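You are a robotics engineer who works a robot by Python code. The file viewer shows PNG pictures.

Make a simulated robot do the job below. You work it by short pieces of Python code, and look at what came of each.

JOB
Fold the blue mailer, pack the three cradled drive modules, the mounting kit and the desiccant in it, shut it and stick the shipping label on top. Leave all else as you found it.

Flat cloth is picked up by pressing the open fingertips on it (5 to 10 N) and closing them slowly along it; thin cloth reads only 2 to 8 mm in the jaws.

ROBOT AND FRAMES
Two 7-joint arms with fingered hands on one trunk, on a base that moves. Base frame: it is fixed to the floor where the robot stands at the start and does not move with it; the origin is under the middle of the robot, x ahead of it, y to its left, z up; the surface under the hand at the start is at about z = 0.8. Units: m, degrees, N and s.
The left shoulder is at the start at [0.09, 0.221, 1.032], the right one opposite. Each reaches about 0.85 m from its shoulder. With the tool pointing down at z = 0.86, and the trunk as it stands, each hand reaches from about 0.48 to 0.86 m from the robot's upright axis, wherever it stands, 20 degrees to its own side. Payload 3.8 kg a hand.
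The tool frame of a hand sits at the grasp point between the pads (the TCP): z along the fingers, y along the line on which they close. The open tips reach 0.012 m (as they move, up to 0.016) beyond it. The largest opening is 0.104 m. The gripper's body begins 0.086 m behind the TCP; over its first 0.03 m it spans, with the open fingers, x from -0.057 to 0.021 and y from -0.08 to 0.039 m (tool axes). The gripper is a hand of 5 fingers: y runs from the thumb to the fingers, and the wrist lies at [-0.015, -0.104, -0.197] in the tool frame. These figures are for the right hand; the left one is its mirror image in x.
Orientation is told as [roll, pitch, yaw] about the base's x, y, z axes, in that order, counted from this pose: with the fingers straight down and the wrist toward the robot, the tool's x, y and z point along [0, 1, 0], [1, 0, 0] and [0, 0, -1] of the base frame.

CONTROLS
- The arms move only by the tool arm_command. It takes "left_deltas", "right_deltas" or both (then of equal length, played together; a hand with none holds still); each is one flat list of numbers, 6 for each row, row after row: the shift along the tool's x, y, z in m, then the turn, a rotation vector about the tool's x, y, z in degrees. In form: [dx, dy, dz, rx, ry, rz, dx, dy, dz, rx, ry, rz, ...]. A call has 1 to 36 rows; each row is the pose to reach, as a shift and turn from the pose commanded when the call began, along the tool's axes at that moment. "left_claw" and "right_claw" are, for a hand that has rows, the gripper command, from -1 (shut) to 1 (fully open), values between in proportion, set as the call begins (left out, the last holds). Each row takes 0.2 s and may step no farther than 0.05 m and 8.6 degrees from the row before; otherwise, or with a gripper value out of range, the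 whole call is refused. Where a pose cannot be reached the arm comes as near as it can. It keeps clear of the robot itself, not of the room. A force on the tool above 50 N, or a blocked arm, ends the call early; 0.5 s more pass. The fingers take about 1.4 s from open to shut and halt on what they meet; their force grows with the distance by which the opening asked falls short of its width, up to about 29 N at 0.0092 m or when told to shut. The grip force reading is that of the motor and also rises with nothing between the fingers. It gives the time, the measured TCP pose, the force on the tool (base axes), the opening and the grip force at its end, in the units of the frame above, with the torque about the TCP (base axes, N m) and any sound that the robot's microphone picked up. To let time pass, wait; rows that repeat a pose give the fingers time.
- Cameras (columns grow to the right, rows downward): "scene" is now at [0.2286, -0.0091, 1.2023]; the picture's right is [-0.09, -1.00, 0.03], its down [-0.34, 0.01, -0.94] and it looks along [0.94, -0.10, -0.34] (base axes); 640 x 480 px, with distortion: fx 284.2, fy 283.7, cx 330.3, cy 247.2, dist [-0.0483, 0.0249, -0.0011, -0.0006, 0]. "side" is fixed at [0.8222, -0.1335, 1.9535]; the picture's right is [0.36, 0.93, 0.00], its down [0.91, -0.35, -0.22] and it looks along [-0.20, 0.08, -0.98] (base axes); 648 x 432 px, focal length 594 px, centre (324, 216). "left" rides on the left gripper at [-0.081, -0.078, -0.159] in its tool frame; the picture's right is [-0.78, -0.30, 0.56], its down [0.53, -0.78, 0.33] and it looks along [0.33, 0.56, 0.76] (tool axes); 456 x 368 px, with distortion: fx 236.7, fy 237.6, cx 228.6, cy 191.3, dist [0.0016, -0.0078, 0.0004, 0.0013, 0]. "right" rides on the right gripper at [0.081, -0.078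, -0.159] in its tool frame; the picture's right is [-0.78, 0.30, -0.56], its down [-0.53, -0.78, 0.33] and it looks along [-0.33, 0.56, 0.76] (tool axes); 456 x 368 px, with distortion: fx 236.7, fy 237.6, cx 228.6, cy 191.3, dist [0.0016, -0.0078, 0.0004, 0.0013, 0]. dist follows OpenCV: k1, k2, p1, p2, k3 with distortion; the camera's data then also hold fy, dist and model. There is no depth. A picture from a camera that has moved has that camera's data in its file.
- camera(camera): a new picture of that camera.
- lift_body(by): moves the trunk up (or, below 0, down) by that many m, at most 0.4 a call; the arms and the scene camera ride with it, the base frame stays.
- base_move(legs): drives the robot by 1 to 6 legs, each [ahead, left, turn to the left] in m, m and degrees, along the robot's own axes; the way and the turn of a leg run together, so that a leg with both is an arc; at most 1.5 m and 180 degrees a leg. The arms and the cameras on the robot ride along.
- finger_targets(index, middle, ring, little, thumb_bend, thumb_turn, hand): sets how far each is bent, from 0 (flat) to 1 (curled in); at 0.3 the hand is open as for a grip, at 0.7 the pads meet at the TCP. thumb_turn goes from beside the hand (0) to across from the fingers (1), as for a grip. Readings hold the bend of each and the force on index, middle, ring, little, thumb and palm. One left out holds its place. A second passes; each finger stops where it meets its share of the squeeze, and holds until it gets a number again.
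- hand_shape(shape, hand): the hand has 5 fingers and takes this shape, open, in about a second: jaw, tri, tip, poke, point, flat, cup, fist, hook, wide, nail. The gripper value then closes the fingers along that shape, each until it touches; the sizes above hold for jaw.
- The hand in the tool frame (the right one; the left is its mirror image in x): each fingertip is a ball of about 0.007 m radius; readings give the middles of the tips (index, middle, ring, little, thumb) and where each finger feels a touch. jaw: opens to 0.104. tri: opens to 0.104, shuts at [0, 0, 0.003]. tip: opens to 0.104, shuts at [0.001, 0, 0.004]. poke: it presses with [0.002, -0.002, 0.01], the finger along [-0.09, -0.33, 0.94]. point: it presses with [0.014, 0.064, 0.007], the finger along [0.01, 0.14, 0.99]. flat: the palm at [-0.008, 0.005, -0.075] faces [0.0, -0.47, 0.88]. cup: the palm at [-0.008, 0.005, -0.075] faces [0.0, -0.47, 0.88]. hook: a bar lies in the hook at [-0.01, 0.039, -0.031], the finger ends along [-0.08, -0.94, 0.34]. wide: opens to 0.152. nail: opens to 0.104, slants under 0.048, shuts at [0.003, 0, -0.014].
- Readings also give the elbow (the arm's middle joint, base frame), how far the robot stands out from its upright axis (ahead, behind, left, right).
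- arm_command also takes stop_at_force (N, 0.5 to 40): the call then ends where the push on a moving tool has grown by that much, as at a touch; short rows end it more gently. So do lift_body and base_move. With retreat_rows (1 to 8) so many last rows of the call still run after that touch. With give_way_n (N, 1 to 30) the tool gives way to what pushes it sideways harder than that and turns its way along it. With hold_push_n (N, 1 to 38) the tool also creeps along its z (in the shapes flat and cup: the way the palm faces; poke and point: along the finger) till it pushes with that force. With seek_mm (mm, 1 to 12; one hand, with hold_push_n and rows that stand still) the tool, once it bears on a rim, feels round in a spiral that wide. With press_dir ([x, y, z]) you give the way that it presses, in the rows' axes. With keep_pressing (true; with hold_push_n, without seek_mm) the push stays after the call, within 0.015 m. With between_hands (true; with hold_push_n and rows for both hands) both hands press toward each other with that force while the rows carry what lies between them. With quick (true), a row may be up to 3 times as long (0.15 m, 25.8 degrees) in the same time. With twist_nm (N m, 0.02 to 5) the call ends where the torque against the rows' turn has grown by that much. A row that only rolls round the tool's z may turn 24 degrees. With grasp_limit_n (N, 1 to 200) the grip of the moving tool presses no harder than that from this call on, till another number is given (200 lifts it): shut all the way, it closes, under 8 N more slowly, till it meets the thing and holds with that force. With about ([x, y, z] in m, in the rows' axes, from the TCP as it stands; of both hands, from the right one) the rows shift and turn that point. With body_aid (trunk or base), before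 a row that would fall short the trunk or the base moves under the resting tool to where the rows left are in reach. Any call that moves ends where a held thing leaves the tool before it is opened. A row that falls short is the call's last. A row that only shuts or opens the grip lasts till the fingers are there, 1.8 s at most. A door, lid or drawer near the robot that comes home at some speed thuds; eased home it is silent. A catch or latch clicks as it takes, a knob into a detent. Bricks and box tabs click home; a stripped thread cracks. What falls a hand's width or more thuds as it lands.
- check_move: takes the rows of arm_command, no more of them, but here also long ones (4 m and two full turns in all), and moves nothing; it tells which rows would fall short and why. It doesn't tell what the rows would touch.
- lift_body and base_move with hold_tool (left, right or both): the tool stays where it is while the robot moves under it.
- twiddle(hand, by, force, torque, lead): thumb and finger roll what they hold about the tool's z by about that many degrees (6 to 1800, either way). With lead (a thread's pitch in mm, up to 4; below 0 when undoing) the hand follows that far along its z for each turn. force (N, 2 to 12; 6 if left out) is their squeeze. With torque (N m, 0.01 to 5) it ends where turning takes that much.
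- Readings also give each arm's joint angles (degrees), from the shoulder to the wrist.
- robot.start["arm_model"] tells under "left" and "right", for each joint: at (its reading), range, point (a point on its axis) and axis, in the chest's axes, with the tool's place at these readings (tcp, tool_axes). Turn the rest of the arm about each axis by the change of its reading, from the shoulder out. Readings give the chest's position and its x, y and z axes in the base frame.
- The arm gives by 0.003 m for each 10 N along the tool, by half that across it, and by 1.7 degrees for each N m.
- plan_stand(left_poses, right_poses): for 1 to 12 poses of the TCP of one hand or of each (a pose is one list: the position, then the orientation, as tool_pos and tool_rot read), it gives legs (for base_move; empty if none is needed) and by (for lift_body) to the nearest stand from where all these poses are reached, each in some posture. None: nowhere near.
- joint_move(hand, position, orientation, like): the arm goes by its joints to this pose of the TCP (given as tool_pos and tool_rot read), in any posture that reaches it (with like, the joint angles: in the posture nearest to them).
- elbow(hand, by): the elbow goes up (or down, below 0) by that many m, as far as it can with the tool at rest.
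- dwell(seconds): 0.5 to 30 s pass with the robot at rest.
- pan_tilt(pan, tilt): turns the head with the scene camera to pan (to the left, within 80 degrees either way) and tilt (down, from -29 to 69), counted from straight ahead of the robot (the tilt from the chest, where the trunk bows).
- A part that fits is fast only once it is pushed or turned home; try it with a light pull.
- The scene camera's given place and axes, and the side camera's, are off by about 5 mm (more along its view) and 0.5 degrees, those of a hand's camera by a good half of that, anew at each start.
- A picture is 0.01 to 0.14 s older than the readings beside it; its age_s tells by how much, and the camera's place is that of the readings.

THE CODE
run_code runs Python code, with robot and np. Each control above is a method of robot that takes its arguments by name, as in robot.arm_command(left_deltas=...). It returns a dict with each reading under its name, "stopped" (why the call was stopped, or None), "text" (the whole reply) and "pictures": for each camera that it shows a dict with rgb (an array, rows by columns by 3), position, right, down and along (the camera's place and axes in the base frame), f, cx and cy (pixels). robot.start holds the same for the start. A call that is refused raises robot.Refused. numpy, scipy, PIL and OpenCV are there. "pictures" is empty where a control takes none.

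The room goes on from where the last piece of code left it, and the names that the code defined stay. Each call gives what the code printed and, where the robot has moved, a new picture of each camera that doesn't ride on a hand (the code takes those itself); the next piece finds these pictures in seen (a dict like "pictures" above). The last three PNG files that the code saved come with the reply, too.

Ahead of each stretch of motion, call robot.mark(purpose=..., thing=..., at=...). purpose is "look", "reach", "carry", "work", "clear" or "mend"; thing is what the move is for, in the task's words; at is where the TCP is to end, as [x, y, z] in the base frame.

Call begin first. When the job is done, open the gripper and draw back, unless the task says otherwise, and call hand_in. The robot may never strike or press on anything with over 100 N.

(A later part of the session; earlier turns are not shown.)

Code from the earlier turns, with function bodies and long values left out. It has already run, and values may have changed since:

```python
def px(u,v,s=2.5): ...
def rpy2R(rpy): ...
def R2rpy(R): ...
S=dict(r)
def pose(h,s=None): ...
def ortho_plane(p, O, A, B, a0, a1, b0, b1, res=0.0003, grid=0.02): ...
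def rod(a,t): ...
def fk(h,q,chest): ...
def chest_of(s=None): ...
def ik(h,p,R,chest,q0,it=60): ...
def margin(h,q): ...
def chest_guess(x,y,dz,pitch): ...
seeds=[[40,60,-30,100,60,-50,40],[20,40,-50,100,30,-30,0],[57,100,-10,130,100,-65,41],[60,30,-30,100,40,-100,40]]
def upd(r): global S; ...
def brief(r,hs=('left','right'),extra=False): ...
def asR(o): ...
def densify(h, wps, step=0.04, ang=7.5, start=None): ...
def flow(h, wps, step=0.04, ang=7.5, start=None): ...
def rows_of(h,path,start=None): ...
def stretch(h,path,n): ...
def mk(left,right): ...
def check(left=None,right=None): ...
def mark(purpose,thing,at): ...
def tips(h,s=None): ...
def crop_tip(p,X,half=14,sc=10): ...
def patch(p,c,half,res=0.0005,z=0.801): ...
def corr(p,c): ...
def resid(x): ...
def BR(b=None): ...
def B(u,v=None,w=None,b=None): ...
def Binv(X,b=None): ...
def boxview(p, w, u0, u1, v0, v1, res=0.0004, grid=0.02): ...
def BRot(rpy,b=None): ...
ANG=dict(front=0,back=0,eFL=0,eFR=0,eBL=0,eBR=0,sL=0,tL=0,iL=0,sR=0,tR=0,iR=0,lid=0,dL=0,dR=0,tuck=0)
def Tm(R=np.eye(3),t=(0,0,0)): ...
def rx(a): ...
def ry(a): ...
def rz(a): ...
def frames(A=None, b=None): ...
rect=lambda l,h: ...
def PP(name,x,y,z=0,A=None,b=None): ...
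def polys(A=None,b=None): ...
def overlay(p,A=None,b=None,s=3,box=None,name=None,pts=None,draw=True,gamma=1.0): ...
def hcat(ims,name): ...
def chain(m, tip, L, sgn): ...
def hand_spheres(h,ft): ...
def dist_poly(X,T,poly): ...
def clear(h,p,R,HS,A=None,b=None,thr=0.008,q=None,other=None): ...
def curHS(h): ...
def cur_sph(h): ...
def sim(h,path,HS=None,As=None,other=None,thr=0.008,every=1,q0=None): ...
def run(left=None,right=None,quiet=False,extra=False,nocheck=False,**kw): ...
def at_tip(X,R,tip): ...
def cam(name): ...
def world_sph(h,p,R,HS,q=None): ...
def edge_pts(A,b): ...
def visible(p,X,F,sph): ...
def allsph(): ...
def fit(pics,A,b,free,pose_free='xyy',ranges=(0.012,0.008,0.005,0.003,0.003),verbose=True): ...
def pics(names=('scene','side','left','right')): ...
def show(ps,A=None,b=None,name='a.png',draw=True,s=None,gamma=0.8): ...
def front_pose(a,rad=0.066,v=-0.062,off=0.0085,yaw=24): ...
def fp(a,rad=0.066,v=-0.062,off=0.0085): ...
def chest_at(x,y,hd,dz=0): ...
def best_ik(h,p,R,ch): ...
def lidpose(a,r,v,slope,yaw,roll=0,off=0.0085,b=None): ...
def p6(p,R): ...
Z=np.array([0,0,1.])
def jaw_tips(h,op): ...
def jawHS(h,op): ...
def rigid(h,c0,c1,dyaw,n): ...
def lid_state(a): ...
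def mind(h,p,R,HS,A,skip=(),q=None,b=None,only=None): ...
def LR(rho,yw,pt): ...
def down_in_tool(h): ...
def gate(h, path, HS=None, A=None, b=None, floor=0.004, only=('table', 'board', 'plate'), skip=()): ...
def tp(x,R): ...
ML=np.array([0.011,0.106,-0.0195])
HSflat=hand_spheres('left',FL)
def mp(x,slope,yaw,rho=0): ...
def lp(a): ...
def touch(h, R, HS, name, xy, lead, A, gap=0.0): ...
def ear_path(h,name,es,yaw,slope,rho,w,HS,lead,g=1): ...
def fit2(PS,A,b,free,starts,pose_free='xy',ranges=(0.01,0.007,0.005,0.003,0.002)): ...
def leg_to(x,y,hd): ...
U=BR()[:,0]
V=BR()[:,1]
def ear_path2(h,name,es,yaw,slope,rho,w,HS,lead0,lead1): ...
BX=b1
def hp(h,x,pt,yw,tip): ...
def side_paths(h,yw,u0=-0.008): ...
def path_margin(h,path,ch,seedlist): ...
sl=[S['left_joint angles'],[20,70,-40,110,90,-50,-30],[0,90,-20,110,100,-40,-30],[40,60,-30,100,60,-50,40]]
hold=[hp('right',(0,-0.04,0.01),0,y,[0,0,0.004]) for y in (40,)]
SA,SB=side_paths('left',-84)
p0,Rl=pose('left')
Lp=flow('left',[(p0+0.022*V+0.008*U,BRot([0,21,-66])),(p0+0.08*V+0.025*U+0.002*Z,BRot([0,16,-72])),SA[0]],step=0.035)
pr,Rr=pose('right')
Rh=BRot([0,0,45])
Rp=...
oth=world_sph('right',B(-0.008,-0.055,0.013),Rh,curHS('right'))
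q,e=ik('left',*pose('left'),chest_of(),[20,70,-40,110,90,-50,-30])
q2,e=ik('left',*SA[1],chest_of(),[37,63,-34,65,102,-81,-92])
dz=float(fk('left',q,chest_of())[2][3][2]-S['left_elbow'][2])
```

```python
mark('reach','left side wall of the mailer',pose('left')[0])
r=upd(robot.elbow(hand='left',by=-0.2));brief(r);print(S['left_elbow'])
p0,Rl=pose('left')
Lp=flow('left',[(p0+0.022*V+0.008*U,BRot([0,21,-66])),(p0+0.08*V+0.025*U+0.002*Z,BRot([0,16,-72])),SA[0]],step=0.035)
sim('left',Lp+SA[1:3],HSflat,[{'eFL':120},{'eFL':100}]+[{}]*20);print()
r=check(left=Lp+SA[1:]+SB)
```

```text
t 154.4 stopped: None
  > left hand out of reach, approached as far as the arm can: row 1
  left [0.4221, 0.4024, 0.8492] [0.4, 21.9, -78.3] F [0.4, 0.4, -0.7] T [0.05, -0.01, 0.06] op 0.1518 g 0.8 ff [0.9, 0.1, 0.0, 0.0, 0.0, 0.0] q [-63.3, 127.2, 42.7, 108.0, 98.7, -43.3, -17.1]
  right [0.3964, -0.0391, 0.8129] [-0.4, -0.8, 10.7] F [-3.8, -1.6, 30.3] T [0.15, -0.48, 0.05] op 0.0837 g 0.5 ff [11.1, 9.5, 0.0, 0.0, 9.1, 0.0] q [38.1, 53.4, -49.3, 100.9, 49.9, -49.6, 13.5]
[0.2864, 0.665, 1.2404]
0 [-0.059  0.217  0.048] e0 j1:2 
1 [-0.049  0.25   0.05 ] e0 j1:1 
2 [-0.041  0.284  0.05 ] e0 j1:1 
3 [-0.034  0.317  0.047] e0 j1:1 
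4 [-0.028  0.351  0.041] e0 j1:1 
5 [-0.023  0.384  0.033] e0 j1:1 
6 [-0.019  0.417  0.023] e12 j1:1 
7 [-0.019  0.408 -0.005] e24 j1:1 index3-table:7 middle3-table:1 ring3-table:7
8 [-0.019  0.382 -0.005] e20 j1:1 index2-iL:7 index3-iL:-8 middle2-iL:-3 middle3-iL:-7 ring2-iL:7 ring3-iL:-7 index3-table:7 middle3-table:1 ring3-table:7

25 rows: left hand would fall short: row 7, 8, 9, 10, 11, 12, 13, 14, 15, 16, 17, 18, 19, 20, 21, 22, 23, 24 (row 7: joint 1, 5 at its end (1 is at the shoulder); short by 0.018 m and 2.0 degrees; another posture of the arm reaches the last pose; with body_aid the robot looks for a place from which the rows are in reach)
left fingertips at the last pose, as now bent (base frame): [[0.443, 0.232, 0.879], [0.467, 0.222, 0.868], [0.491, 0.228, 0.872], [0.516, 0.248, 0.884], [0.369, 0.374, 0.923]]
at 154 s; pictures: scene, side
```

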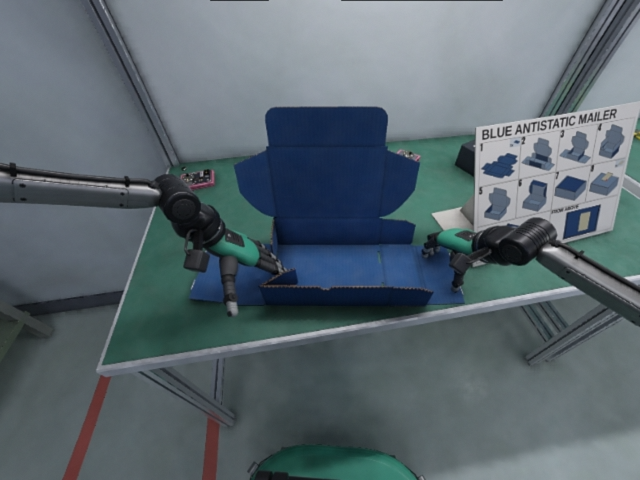

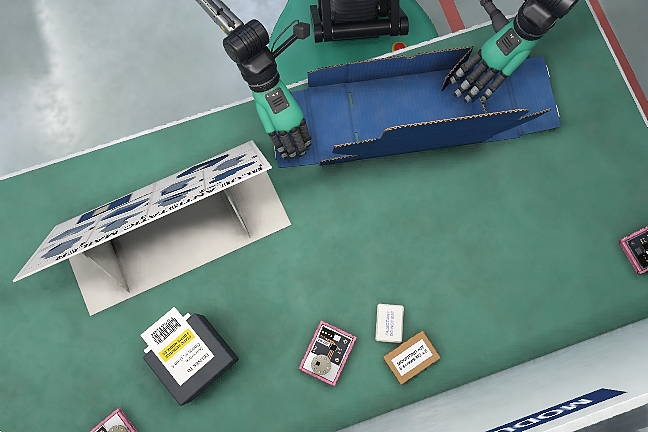

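```python
def sweep(h,p,R,q0,n=200,sg=1):
    q,e=ik(h,p,R,chest_of(),q0);out=[];nv=None
    for i in range(n):
        pp,RR,pts,axs=fk(h,q,chest_of());J=np.r_[np.cross(axs,pp-pts).T,0.2*axs.T];v=np.linalg.svd(J)[2][-1]
        if nv is None:
            dz=fk(h,q+v,chest_of())[2][3][2]-pts[3][2];v=v*np.sign(dz)*sg
        elif v@nv<0:v=-v
        nv=v;out.append((q.copy(),pts[3].copy()))
        qn=q+3*v
        if margin(h,qn).min()<1.2:break
        q,e=ik(h,p,R,chest_of(),qn)
    return out
pp,RR,pts,axs=fk('left',S['left_joint angles'],chest_of());print(pts[0],axs[0],pts[1])
for i in range(7):
    o=sweep('left',*Lp[i],S['left_joint angles'],sg=-1);print(i,len(o),o[0][0].round(),o[-1][0].round(),o[-1][1].round(2))
for x,pt,yw in[((-0.02,0.33,0.12),10,-80),((0.03,0.36,0.12),10,-85),((0.0,0.42,0.10),4,-90),((0.05,0.42,0.10),4,-90)]:
    o=sweep('left',B(x),BRot([0,pt,yw]),S['left_joint angles'],sg=-1);print(x,len(o),o[0][0].round(),o[-1][0].round(),o[-1][1].round(2))
```

```text
[0.0244 0.4391 1.1942] [-0.2718 -0.9624  0.0012] [0.0432 0.5055 1.1942]
0 1 [-64. 122.  43. 105. 104. -44. -29.] [-64. 122.  43. 105. 104. -44. -29.] [0.27 0.69 1.23]
1 1 [-65. 118.  44. 101. 110. -46. -43.] [-65. 118.  44. 101. 110. -46. -43.] [0.26 0.7  1.23]
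2 1 [-65. 115.  44.  96. 118. -47. -58.] [-65. 115.  44.  96. 118. -47. -58.] [0.25 0.71 1.22]
3 1 [-65. 114.  42.  89. 128. -50. -73.] [-65. 114.  42.  89. 128. -50. -73.] [0.24 0.72 1.22]
4 1 [-65. 115.  38.  81. 139. -52. -87.] [-65. 115.  38.  81. 139. -52. -87.] [0.25 0.71 1.22]
5 1 [ -65.  120.   29.   71.  155.  -56. -104.] [ -65.  120.   29.   71.  155.  -56. -104.] [0.26 0.7  1.22]
6 1 [ -65.  121.   24.   66.  163.  -58. -114.] [ -65.  121.   24.   66.  163.  -58. -114.] [0.26 0.7  1.22]
(-0.02, 0.33, 0.12) 2 [-62. 110.  51.  87. 126. -63. -74.] [-64. 110.  53.  87. 125. -64. -74.] [0.23 0.73 1.22]
(0.03, 0.36, 0.12) 1 [-65. 124.  45.  65. 142. -68. -92.] [-65. 124.  45.  65. 142. -68. -92.] [0.28 0.68 1.24]
(0.0, 0.42, 0.1) 1 [ -65.  124.   32.   56.  159.  -75. -114.] [ -65.  124.   32.   56.  159.  -75. -114.] [0.27 0.68 1.23]
(0.05, 0.42, 0.1) 1 [ -65.  130.   29.   52.  163.  -71. -114.] [ -65.  130.   29.   52.  163.  -71. -114.] [0.29 0.66 1.24]
at 154 s; pictures: none, as the robot has not moved
```

```python
def jsim(h,qa,qb,HS,n=12,A=None):
    for t in np.linspace(0,1,n+1):
        q=np.array(qa)*(1-t)+np.array(qb)*t;p,R,pts,_=fk(h,q,chest_of())
        print('%.2f'%t,Binv(p).round(3),np.round(R2rpy(BR().T@R)),'el',pts[3].round(2),clear(h,p,R,HS,A,thr=0.03,q=q))
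Pa=(B(-0.04,0.33,0.085),BRot([0,12,-76]));qa,e=ik('left',*Pa,chest_of(),S['left_joint angles']);print(qa.round(),e)
Pb=(SA[0][0]+0.04*Z,SA[0][1])
for s0 in([37,63,-34,65,102,-81,-92],[0,70,0,65,102,-81,-92],[-30,70,20,65,102,-81,-92]):
    qb,e=ik('left',*Pb,chest_of(),s0);print(qb.round(),e)
    jsim('left',qa,qb,HSflat,n=6)
```

```text
[-63. 108.  48.  92. 121. -57. -68.] 7.631402894469338e-05
[ 44.  62. -34.  63. 100. -88. -92.] 0.0001264818571884598
0.00 [-0.04   0.33   0.085] [  0.  12. -76.] el [0.22 0.74 1.22] 
0.17 [-0.047  0.431  0.112] [  4.  15. -69.] el [0.19 0.76 1.22] 
0.33 [-0.07   0.496  0.117] [  5.  15. -64.] el [0.16 0.78 1.2 ] 
0.50 [-0.087  0.521  0.098] [  3.  12. -63.] el [0.14 0.78 1.17] 
0.67 [-0.085  0.508  0.072] [  1.   8. -66.] el [0.15 0.77 1.13] 
0.83 [-0.06   0.468  0.056] [ -0.   5. -74.] el [0.18 0.75 1.1 ] 
1.00 [-0.019  0.417  0.063] [  0.   4. -84.] el [0.22 0.72 1.09] 
[ 39.  57. -20.  63.  91. -94. -91.] 2.525803632454363e-05
0.00 [-0.04   0.33   0.085] [  0.  12. -76.] el [0.22 0.74 1.22] 
0.17 [-0.045  0.435  0.117] [  5.  16. -69.] el [0.18 0.76 1.22] 
0.33 [-0.069  0.505  0.123] [  6.  16. -64.] el [0.15 0.78 1.19] 
0.50 [-0.089  0.532  0.105] [  5.  13. -63.] el [0.14 0.78 1.15] 
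0.67 [-0.088  0.519  0.076] [  2.  10. -66.] el [0.15 0.77 1.11] 
0.83 [-0.062  0.477  0.057] [  0.   6. -73.] el [0.18 0.74 1.08] 
1.00 [-0.019  0.417  0.063] [  0.   4. -84.] el [0.22 0.7  1.07] 
[ 40.  58. -22.  63.  92. -93. -91.] 2.5604640129463787e-05
0.00 [-0.04   0.33   0.085] [  0.  12. -76.] el [0.22 0.74 1.22] 
0.17 [-0.045  0.435  0.116] [  5.  16. -69.] el [0.18 0.76 1.22] 
0.33 [-0.069  0.503  0.122] [  6.  16. -64.] el [0.15 0.78 1.19] 
0.50 [-0.089  0.53   0.104] [  4.  13. -63.] el [0.14 0.78 1.16] 
0.67 [-0.087  0.518  0.076] [  2.   9. -66.] el [0.15 0.77 1.12] 
0.83 [-0.062  0.475  0.057] [ -0.   6. -73.] el [0.18 0.74 1.08] 
1.00 [-0.019  0.417  0.063] [  0.   4. -84.] el [0.22 0.71 1.07]
at 154 s; pictures: none, as the robot has not moved
```

```python
p0,Rl=pose('left')
Lp=flow('left',[(p0+0.022*V+0.008*U+0.002*Z,BRot([0,21,-66])),(p0+0.08*V+0.022*U+0.015*Z,BRot([0,16,-72])),Pa],step=0.025)
pr,Rr=pose('right')
Rp=[(pr,Rr)]+flow('right',[(pr+0.03*Z+0.012*V,Rr),(B(-0.008,-0.14,0.052),BRot([0,0,38])),(B(-0.008,-0.062,0.04),Rh),(B(-0.008,-0.055,0.03),Rh)],step=0.04)
print(len(Lp),len(Rp))
sim('left',Lp,HSflat,[{'eFL':120},{'eFL':100}]+[{}]*20)
mark('reach','base and left side wall of the mailer',B(-0.008,-0.055,0.013))
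r=run(left=Lp,right=Rp)
r=run(right=[pose('right')]*2,hold_push_n=26,keep_pressing=True)
mark('reach','left side wall of the mailer',Pb[0])
r=upd(robot.joint_move(hand='left',position=Pb[0].tolist(),orientation=[float(x) for x in R2rpy(Pb[1])],like=[40,60,-30,63,98,-88,-92]));brief(r)
PS=pics()
A1,b1=fit(PS,ANG,BX,['front','eFL','eBL','back','sL','iL'],'xy')
show(PS[:2],A1,b1,name='a.png');show(PS[2:],A1,b1,name='b.png')
```

```text
7 7
0 [-0.063  0.205  0.05 ] e0 j1:2 index2-eFL:5 index3-eFL:5 ring3-eBL:2
1 [-0.057  0.226  0.054] e0 j1:2 index2-eFL:7 index3-eFL:7
2 [-0.052  0.247  0.059] e0 j1:2 
3 [-0.048  0.268  0.064] e0 j1:2 
4 [-0.045  0.289  0.07 ] e0 j1:2 
5 [-0.042  0.309  0.077] e0 j1:2 
6 [-0.04   0.33   0.085] e0 j1:2 
t 157.0 stopped: None
  > left joints allow a turn about the tool's z of: [80.0, -200.0]
  > right joints allow a turn about the tool's z of: [120.0, -100.0]
  left [0.4852, 0.5399, 0.8838] [-0.3, 12.2, -89.1] F [-0.6, 0.5, -0.7] T [0.02, 0.02, -0.04] op 0.1517 g 0.0 ff [0.0, 0.0, 0.0, 0.0, 0.0, 0.1] q [-53.5, 111.7, 34.2, 91.6, 128.1, -53.5, -72.2]
  right [0.4285, 0.1554, 0.815] [0.3, 0.2, 31.9] F [-1.4, -3.7, 9.1] T [0.08, -0.38, -0.15] op 0.0847 g 0.0 ff [0.1, 9.1, 0.0, 0.1, 0.0, 0.1] q [46.8, 29.7, -59.5, 95.3, 46.5, -57.9, 5.7]
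t 157.9 stopped: None
  > right joints allow a turn about the tool's z of: [120.0, -100.0]
  right [0.4289, 0.1571, 0.8141] [0.2, -0.6, 31.9] F [-1.8, -5.2, 20.7] T [0.13, -0.53, -0.19] op 0.0838 g 0.1 ff [0.1, 16.9, 0.0, 0.0, 4.8, 0.1] q [46.3, 29.7, -59.4, 95.3, 46.0, -56.8, 5.7]
t 162.0 stopped: None
  left [0.5253, 0.6194, 0.8642] [0.2, 4.1, -96.7] F [0.9, 0.5, -0.7] T [0.02, 0.02, 0.01] op 0.1517 g 0.0 ff [0.0, 0.1, 0.0, 0.0, 0.0, 0.0] q [41.5, 60.5, -28.2, 63.5, 96.8, -90.2, -91.4]
  right [0.4302, 0.1582, 0.8136] [0.0, -0.8, 32.0] F [-0.9, -2.7, 25.5] T [0.15, -0.58, 0.0] op 0.0881 g 0.0 ff [0.0, 19.1, 0.0, 0.0, 6.9, 0.1] q [46.9, 29.6, -59.8, 95.1, 46.4, -56.6, 5.6]
c [0.4527 0.2095 0.801 ] yaw -13.65 tilt [0. 0. 0.] {'front': 86.0, 'eFL': 99.4, 'eBL': 85.4, 'back': 78.3, 'sL': 0.8, 'iL': 7.0} n [489, 488, 193, 164] med 0.47
at 162 s; pictures: scene, side, a.png, b.png
```

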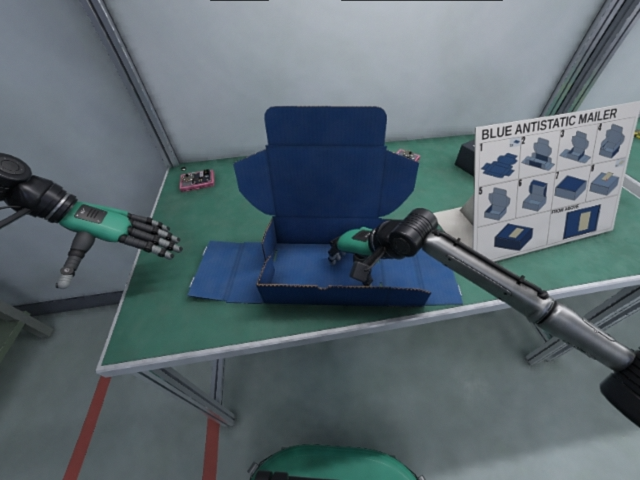

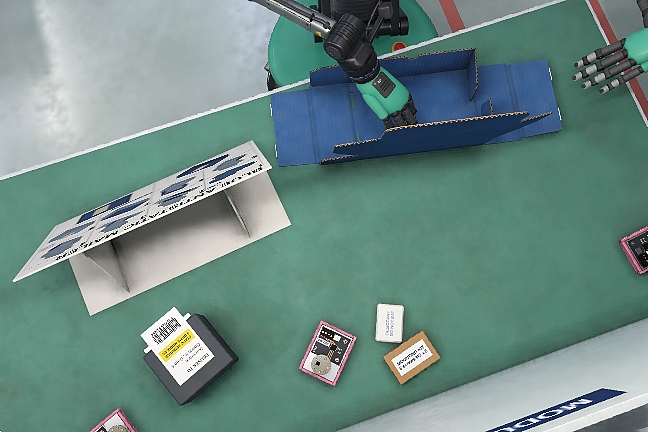

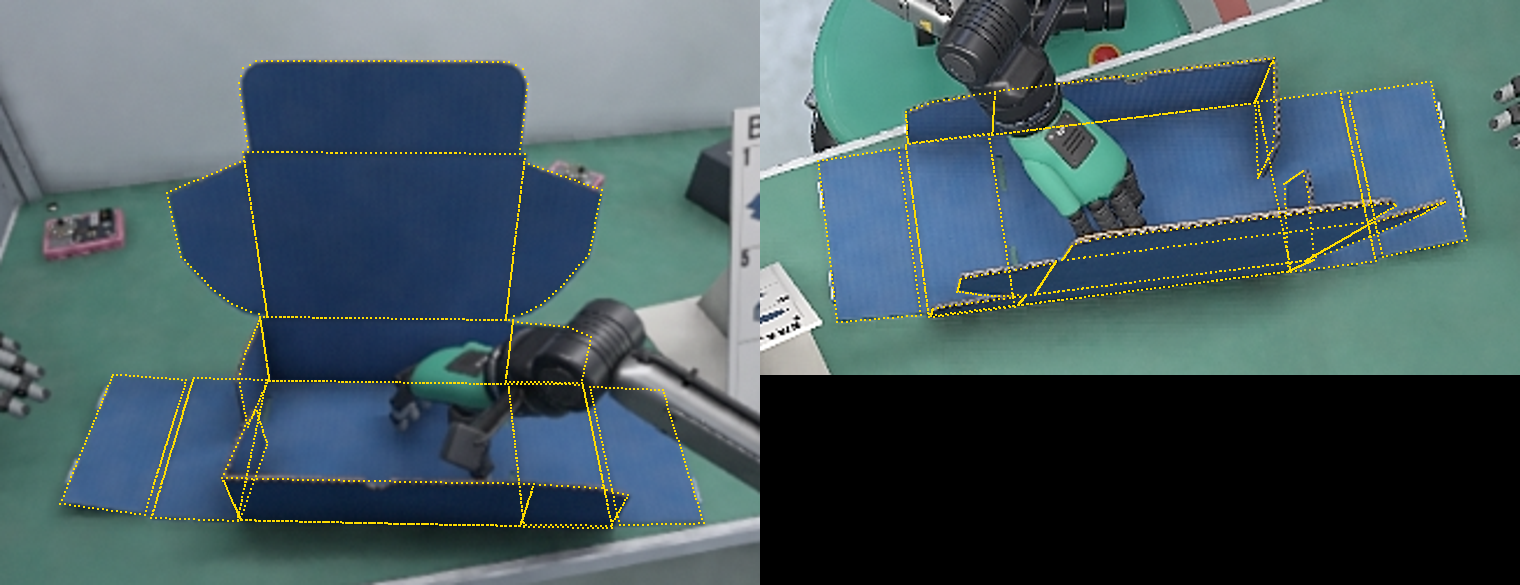

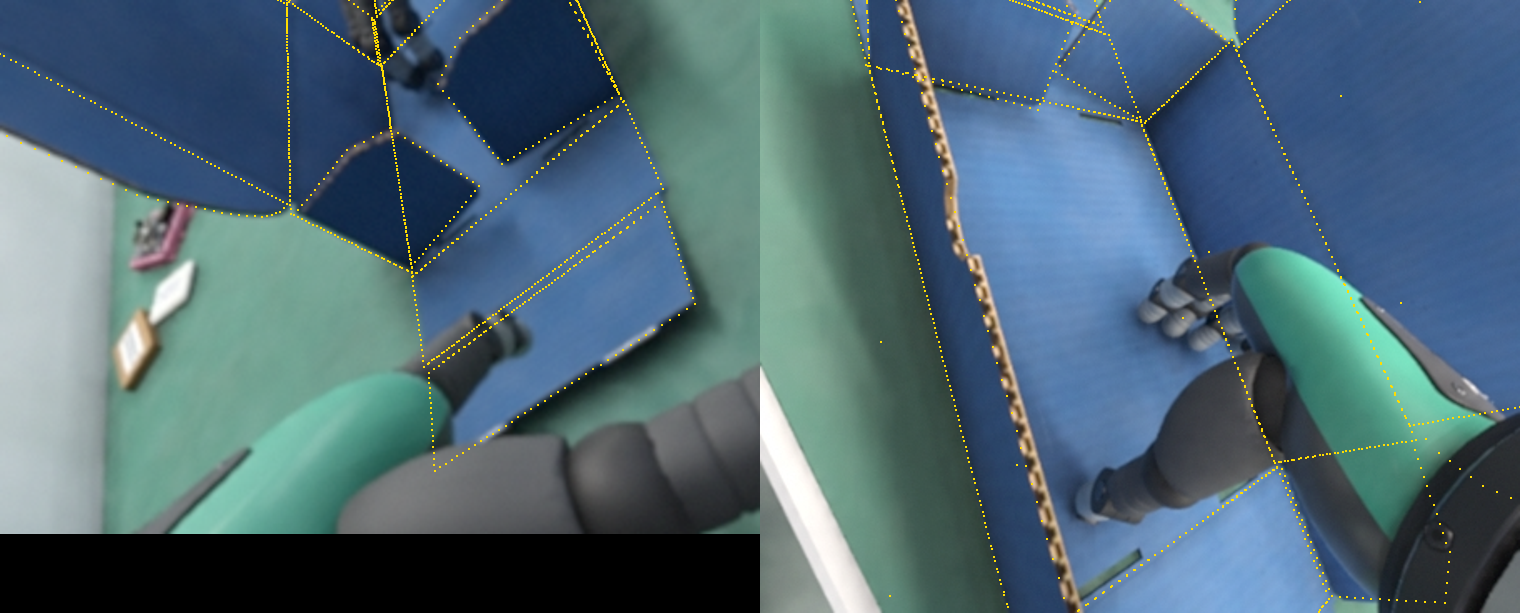

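```python
BX=b1;ANG.update({k:A1[k] for k in ['front','eFL','eBL','back','sL','iL']})
print(Binv(PP('iL',0.076,0)).round(4))
SA,SB=side_paths('left',-84)
Lp=flow('left',[SA[0],SA[1]],step=0.022)
mark('reach','left side wall of the mailer',SA[2][0])
r=run(left=Lp,stop_at_force=None) if False else run(left=Lp)
r=run(left=densify('left',[SA[2]],step=0.01),stop_at_force=8,extra=True)
PS=pics();show(PS[:2],ANG,BX,name='a.png');show(PS[2:],ANG,BX,name='b.png')
```

```text
[0.     0.2888 0.0125]
t 163.3 stopped: None
  > left joints allow a turn about the tool's z of: [40.0, -270.0]
  left [0.5289, 0.6094, 0.7958] [-0.2, 4.2, -97.6] F [0.1, 0.3, 0.0] T [0.05, 0.0, 0.03] op 0.1517 g 0.2 ff [0.1, 0.0, 0.0, 0.0, 0.0, 0.0] q [41.7, 53.3, -30.5, 53.8, 92.7, -86.4, -98.4]
t 164.8 stopped: None
  > left joints allow a turn about the tool's z of: [80.0, -250.0]
  left [0.5256, 0.5865, 0.7984] [0.1, 3.7, -97.8] F [0.0, 0.4, 0.3] T [0.01, 0.0, 0.01] op 0.1517 g 0.2 ff [0.0, 0.4, 0.0, 0.1, 0.0, 0.0] q [40.8, 54.3, -32.8, 58.8, 94.9, -83.9, -94.9]
    bend [0.01, 0.0, 0.0, 0.0, 0.34, 0.07] tips [[-0.012, 0.0957, -0.0247], [0.0109, 0.1066, -0.0198], [0.0332, 0.0979, -0.0242], [0.0556, 0.0746, -0.0354], [-0.1065, -0.0318, -0.0723]]
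at 165 s; pictures: scene, side, a.png, b.png
```

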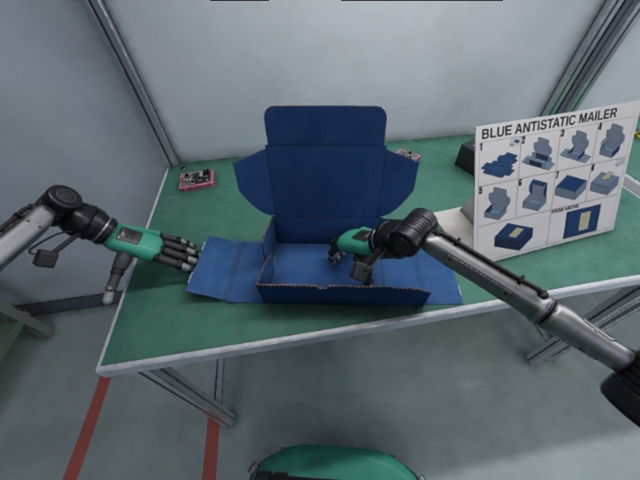

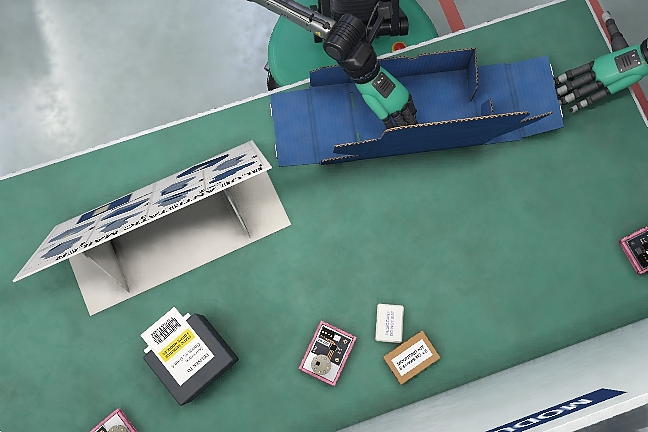

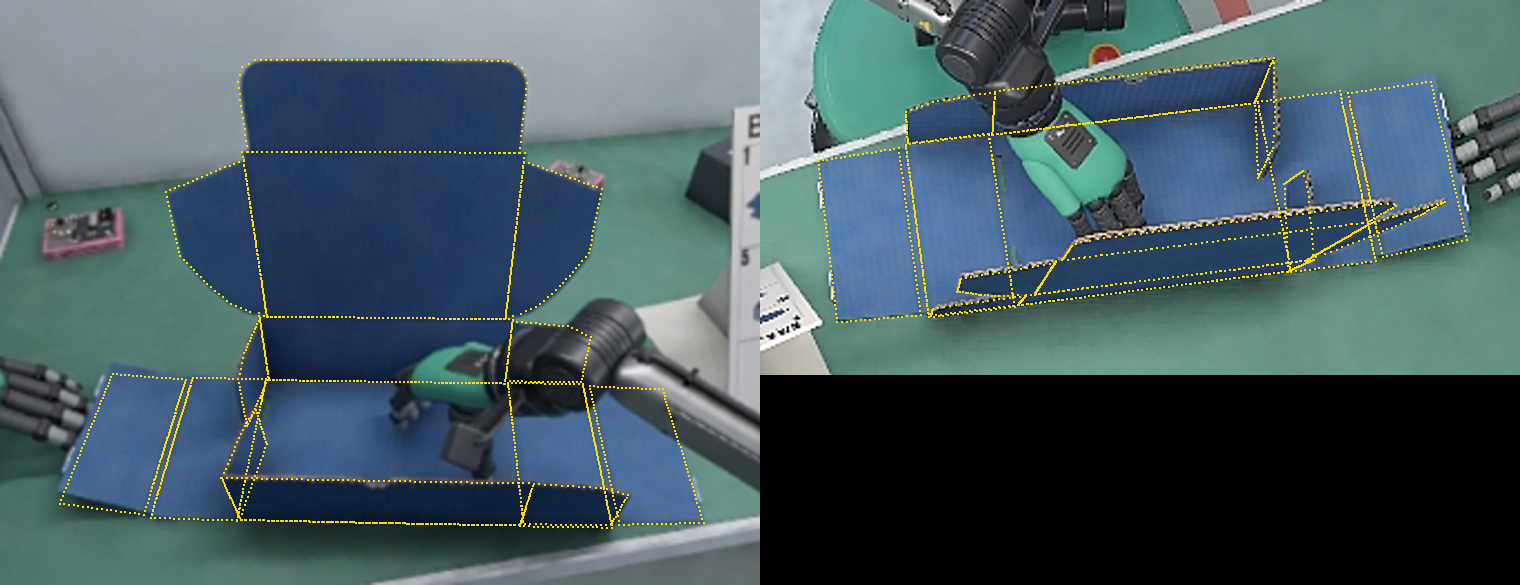

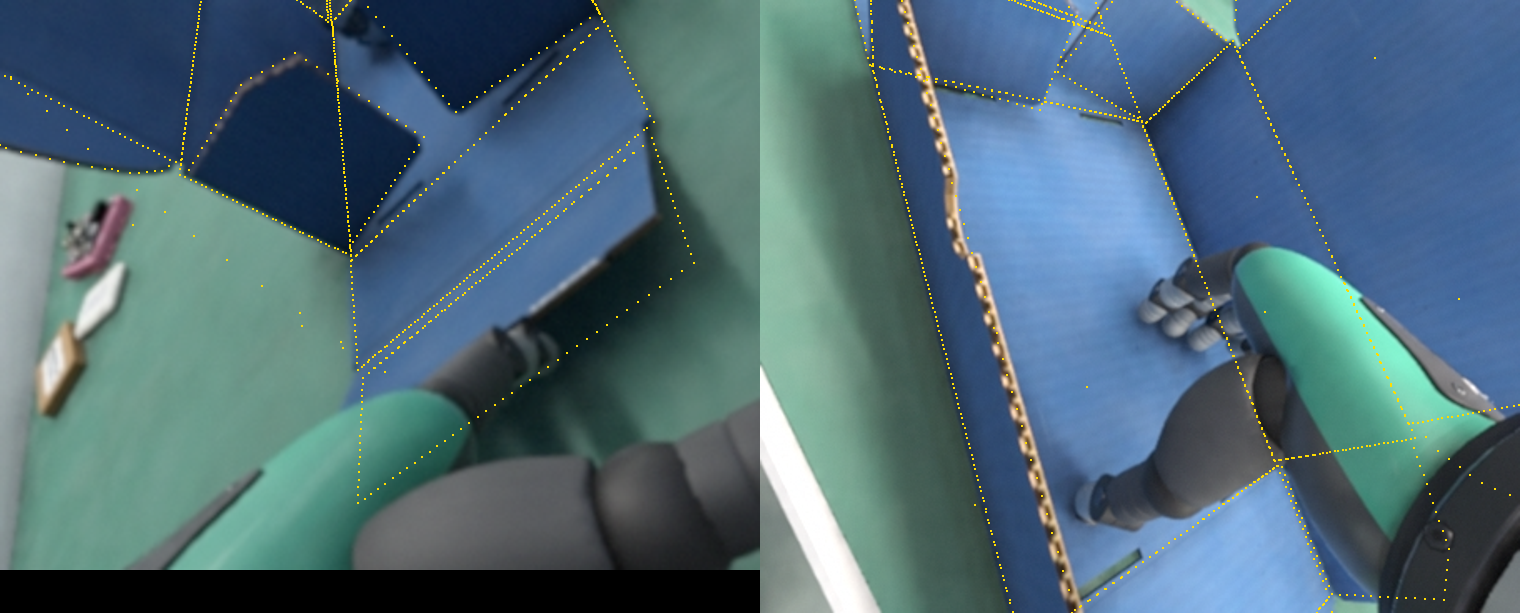

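```python
yw=-84;u0=-0.008
LA=[hp('left',(u0+0.011,0.128+rho*np.cos(np.radians(th)),rho*np.sin(np.radians(th))),pt,yw,ML) for th,rho,pt in[(7,0.142,3),(15,0.137,1),(25,0.135,-3),(36,0.134,-7),(48,0.134,-12),(60,0.134,-18),(72,0.135,-24),(82,0.137,-29),(91,0.138,-33),(97,0.139,-35)]]
gate('left',LA,HSflat,floor=0.002)
mark('work','left side wall of the mailer',LA[-1][0])
r=run(left=LA,extra=True)
PS=pics();A1,b1=fit(PS,{**ANG,'sL':85,'tL':15,'iL':18},BX,['front','back','sL','tL','iL'],'xy');show(PS[:2],A1,b1,name='a.png');show(PS[2:],A1,b1,name='b.png')
```

```text
gate left 11 mm (0, 'table', np.str_('middle3'))
t 167.4 stopped: None
  > left joints allow a turn about the tool's z of: [100.0, -60.0]
  left [0.4787, 0.3923, 0.8616] [0.1, -34.9, -97.7] F [0.4, 0.7, -0.5] T [-0.07, 0.01, 0.01] op 0.1518 g 0.7 ff [0.0, 0.7, 0.1, 0.0, 0.0, 0.0] q [28.1, 44.4, -20.6, 72.3, 120.4, -79.6, -91.0]
    bend [0.0, 0.0, 0.0, 0.0, 0.34, 0.07] tips [[-0.0116, 0.0966, -0.0263], [0.0067, 0.1136, -0.0287], [0.0332, 0.0979, -0.0242], [0.0556, 0.0746, -0.0354], [-0.1065, -0.0318, -0.0723]]
c [0.4531 0.2097 0.801 ] yaw -13.77 tilt [0. 0. 0.] {'front': 84.9, 'back': 78.3, 'sL': 91.0, 'tL': 5.9, 'iL': 17.4} n [476, 455, 217, 161] med 0.48
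at 168 s; pictures: scene, side, a.png, b.png
```

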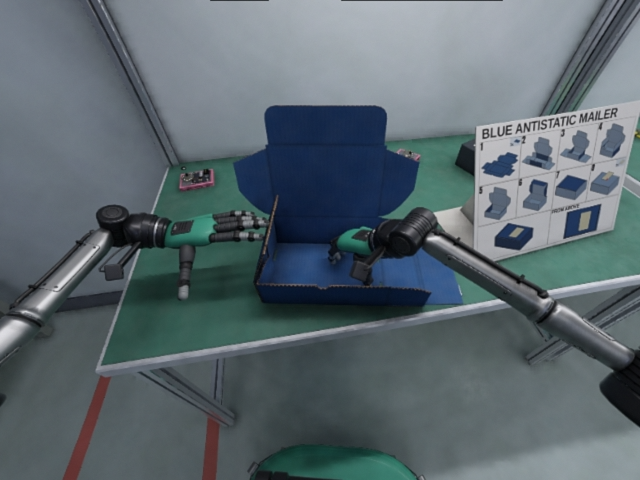

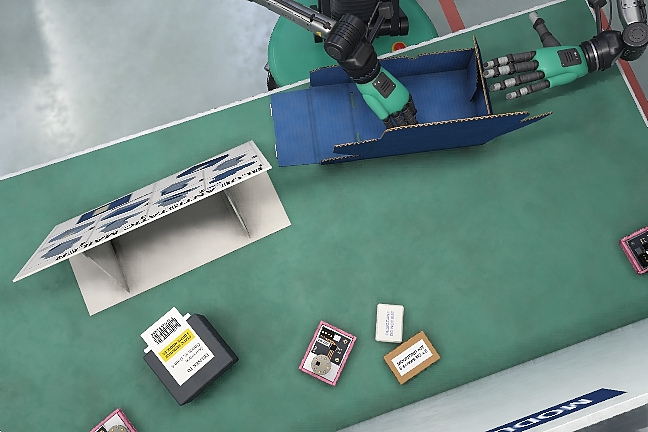

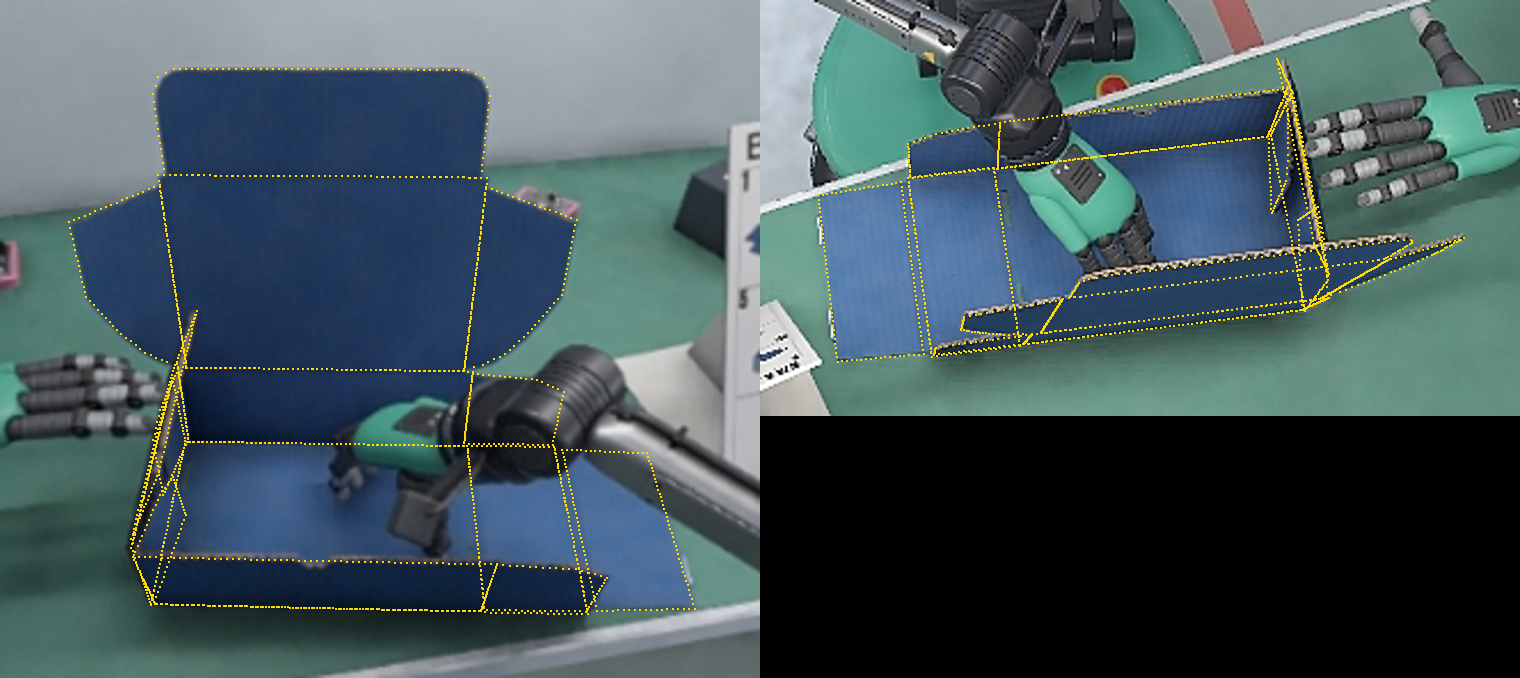

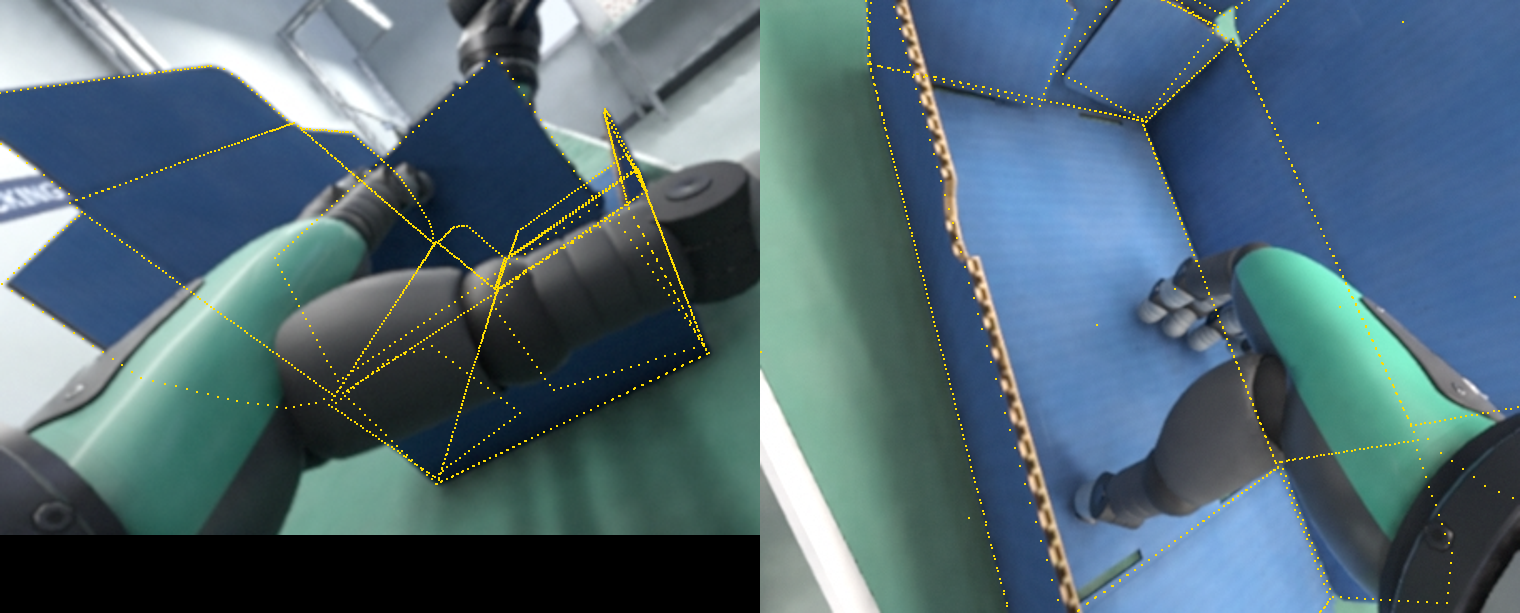

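```python
BX=b1;ANG.update(front=85.5)
mark('work','left inner wall of the mailer',pose('left')[0])
r=upd(robot.hand_shape(shape='jaw',hand='left'));brief(r,extra=True)
print([Binv(t).round(3).tolist() for t in tips('left')])
PS=pics();A1,b1=fit(PS,{**ANG,'sL':85,'tL':5,'iL':12},BX,['sL','tL','iL'],'xy');show(PS[:2],A1,b1,name='a.png');show(PS[2:],A1,b1,name='b.png')
```

```text
t 168.5 stopped: None
  left [0.4799, 0.3937, 0.8615] [0.2, -35.2, -97.8] F [0.9, 2.0, 0.9] T [-0.16, 0.0, 0.02] op 0.1018 g 0.1 ff [0.0, 2.2, 0.0, 0.1, 0.0, 0.0] q [28.1, 44.4, -20.4, 72.2, 120.6, -79.7, -91.1]
    bend [0.31, 0.27, 0.28, 0.28, 0.31, 0.95] tips [[-0.0058, 0.0568, 0.003], [0.0118, 0.0648, 0.0024], [0.0282, 0.0633, -0.001], [0.0449, 0.0592, -0.0209], [-0.0047, -0.06, 0.0021]]
  right [0.4305, 0.1585, 0.8137] [0.1, -1.2, 32.0] F [-0.1, -2.2, 25.9] T [0.2, -0.76, -0.15] op 0.0822 g 0.1 ff [0.1, 20.7, 0.0, 0.0, 5.1, 0.0] q [46.8, 29.8, -59.7, 95.4, 46.2, -56.4, 5.9]
    bend [0.38, 0.37, 0.38, 0.39, 0.4, 0.98] tips [[0.0059, 0.0489, 0.0034], [-0.0103, 0.0492, 0.0041], [-0.0288, 0.0505, -0.0003], [-0.0432, 0.048, -0.0143], [-0.0006, -0.05, 0.0024]]
[[-0.019, 0.137, 0.091], [-0.0, 0.132, 0.096], [0.016, 0.137, 0.098], [0.031, 0.154, 0.112], [-0.027, 0.232, 0.024]]
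c [0.4527 0.2098 0.801 ] yaw -13.73 tilt [0. 0. 0.] {'sL': 90.7, 'tL': 11.6, 'iL': 3.6} n [486, 458, 301, 167] med 0.48
at 169 s; pictures: scene, side, a.png, b.png
```

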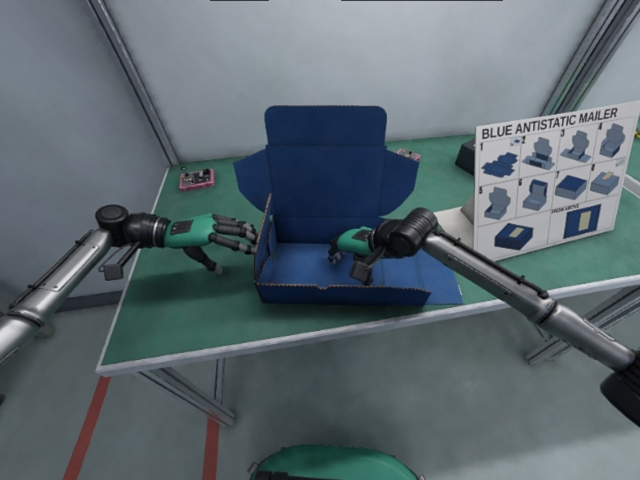

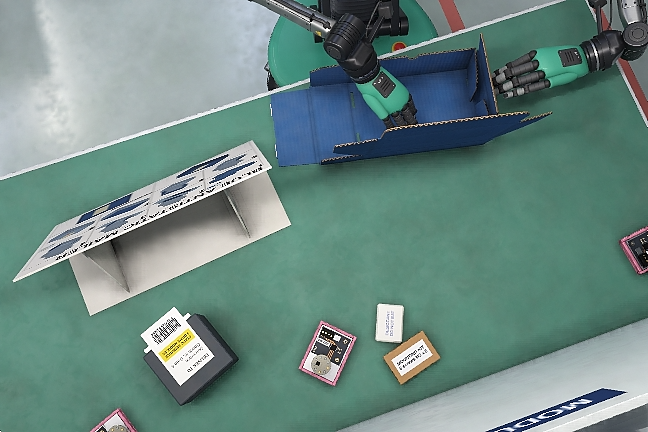

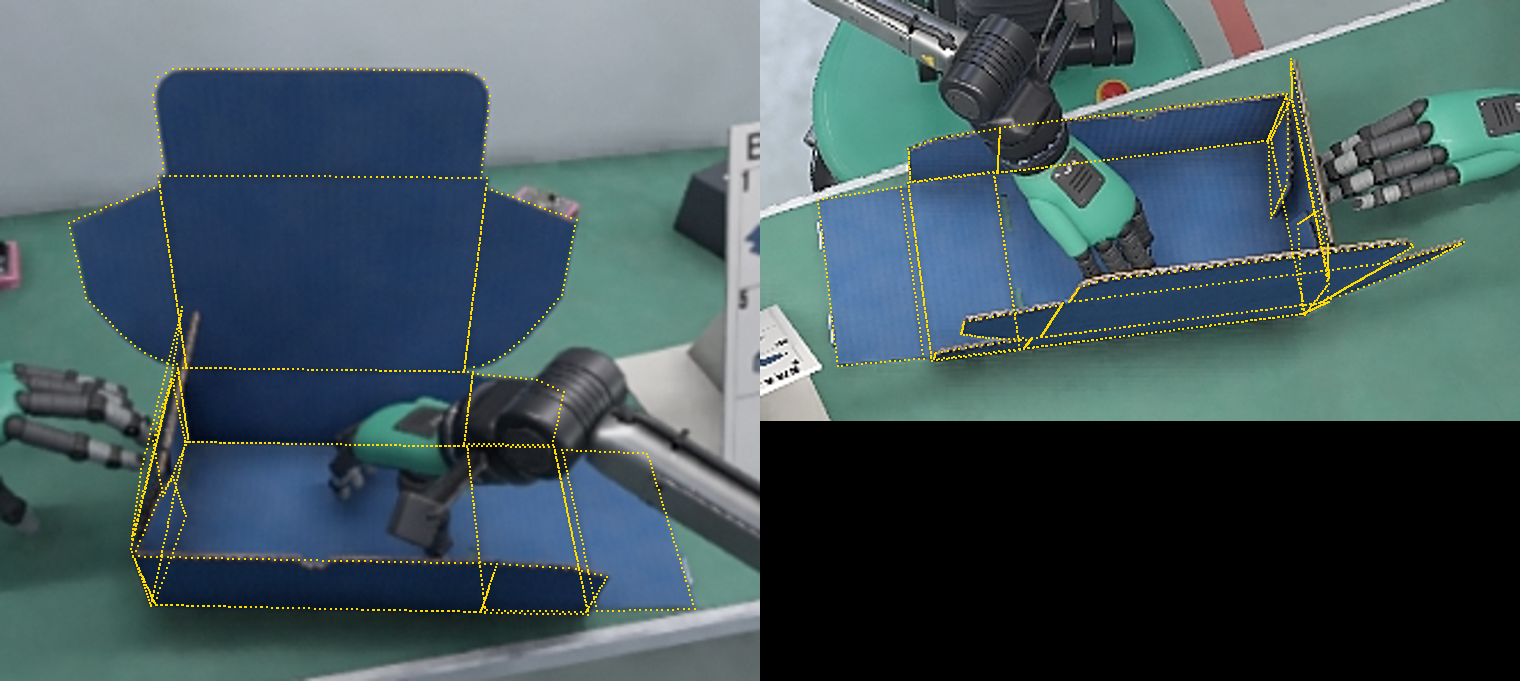

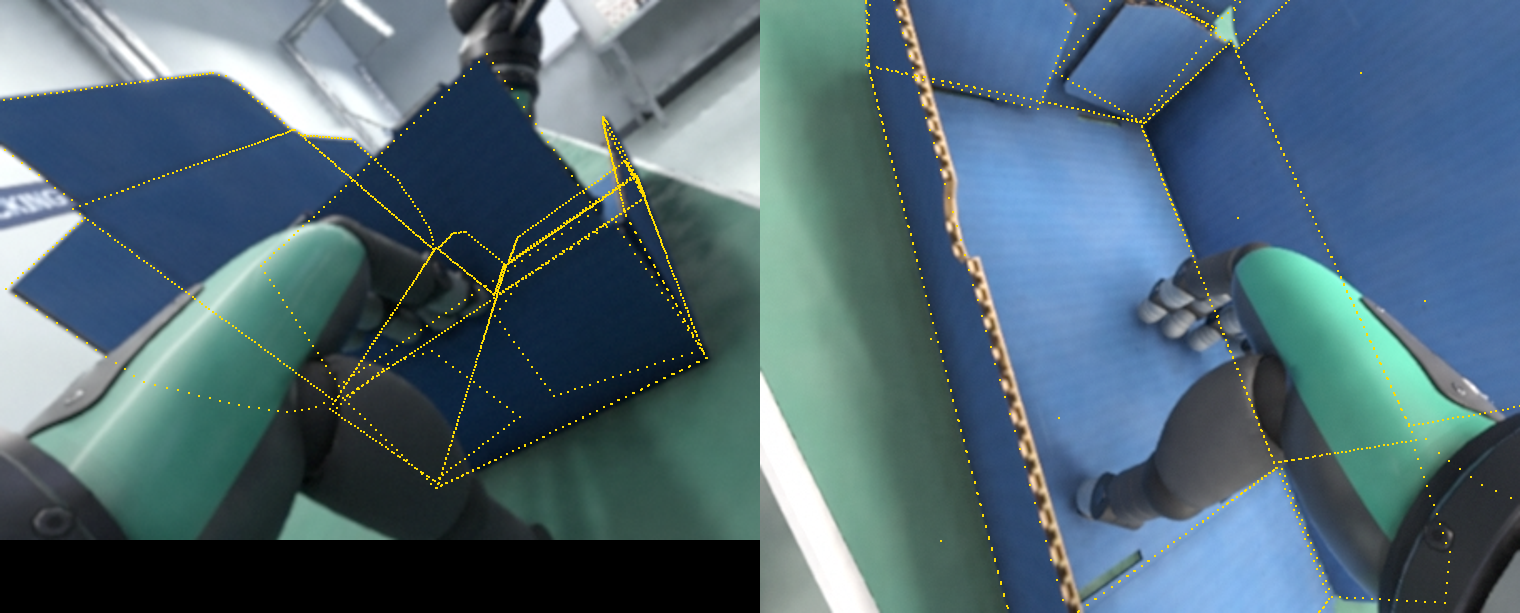

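```python
def roll_path(h,yw0,yw1,u0=-0.008):
    g=1 if h=='left' else -1;o=[]
    for v,w,pt,op in[(0.131,0.112,-35,0.09),(0.126,0.123,-35,0.075),(0.117,0.126,-35,0.06),(0.106,0.124,-35,0.05),(0.095,0.115,-34,0.05),(0.087,0.102,-32,0.05),(0.082,0.089,-30,0.05)]:
        o.append(hp(h,(u0+0.011,g*v,w),pt,yw0,jaw_tips(h,op)[1]))
    for k,(w,pt) in enumerate([(0.054,-23),(0.052,-16),(0.05,-9),(0.048,-2)]):
        o.append(hp(h,(u0,g*0.1365,w),pt,yw0+(yw1-yw0)*(k+1)/4,jaw_tips(h,0.05)[4]))
    return o
LB=roll_path('left',-85,-89)
oth=cur_sph('right')
sim('left',LB[3:],jawHS('left',0.05),{'sL':90,'tL':70,'iL':65},other=oth)
gate('left',LB,jawHS('left',0.1),floor=0.002)
mark('work','left inner wall of the mailer',LB[-1][0])
r=run(left=LB,left_claw=-0.04,extra=True)
print([Binv(t).round(3).tolist() for t in tips('left')])
PS=pics();A1,b1=fit(PS,{**ANG,'sL':90,'tL':66,'iL':66},BX,['sL','tL','iL','back','front'],'xy');show(PS[:2],A1,b1,name='a.png');show(PS[2:],A1,b1,name='b.png')
```

```text
2 [-0.011  0.115  0.088] e0 j6:42 thumb3-sL:6
3 [-0.011  0.111  0.076] e0 j6:43 thumb3-sL:2
4 [-0.006  0.107  0.069] e0 j6:43 thumb3-sL:1
5 [-0.006  0.106  0.064] e0 j6:43 thumb3-sL:1
6 [-0.007  0.104  0.058] e0 j6:41 thumb3-sL:1
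7 [-0.007  0.104  0.052] e0 j6:39 thumb3-sL:1 index3-iL:4 middle3-iL:4 ring3-iL:7
gate left 39 mm (7, 'table', np.str_('thumb3'))
t 171.8 stopped: None
  > left joints allow a turn about the tool's z of: [120.0, -140.0]
  left [0.4702, 0.3114, 0.8522] [0.0, -2.0, -102.6] F [0.2, -1.0, 2.4] T [-0.06, -0.02, 0.02] op 0.0507 g 0.0 ff [0.0, 1.9, 0.0, 0.1, 0.6, 0.1] q [46.0, 40.6, -42.9, 85.6, 87.9, -75.9, -61.7]
    bend [0.5, 0.51, 0.51, 0.51, 0.5, 1.0] tips [[-0.0054, 0.0334, 0.0044], [0.0112, 0.0323, 0.0037], [0.0276, 0.0328, 0.0003], [0.0417, 0.0353, -0.0115], [0.0003, -0.0343, 0.003]]
[[-0.012, 0.069, 0.048], [0.004, 0.071, 0.049], [0.021, 0.071, 0.052], [0.035, 0.069, 0.064], [-0.008, 0.137, 0.047]]
c [0.4526 0.2096 0.801 ] yaw -13.74 tilt [0. 0. 0.] {'sL': 90.4, 'tL': 151.2, 'iL': -27.5, 'back': 79.8, 'front': 86.7} n [248, 354, 193, 93] med 0.62
at 172 s; pictures: scene, side, a.png, b.png
```

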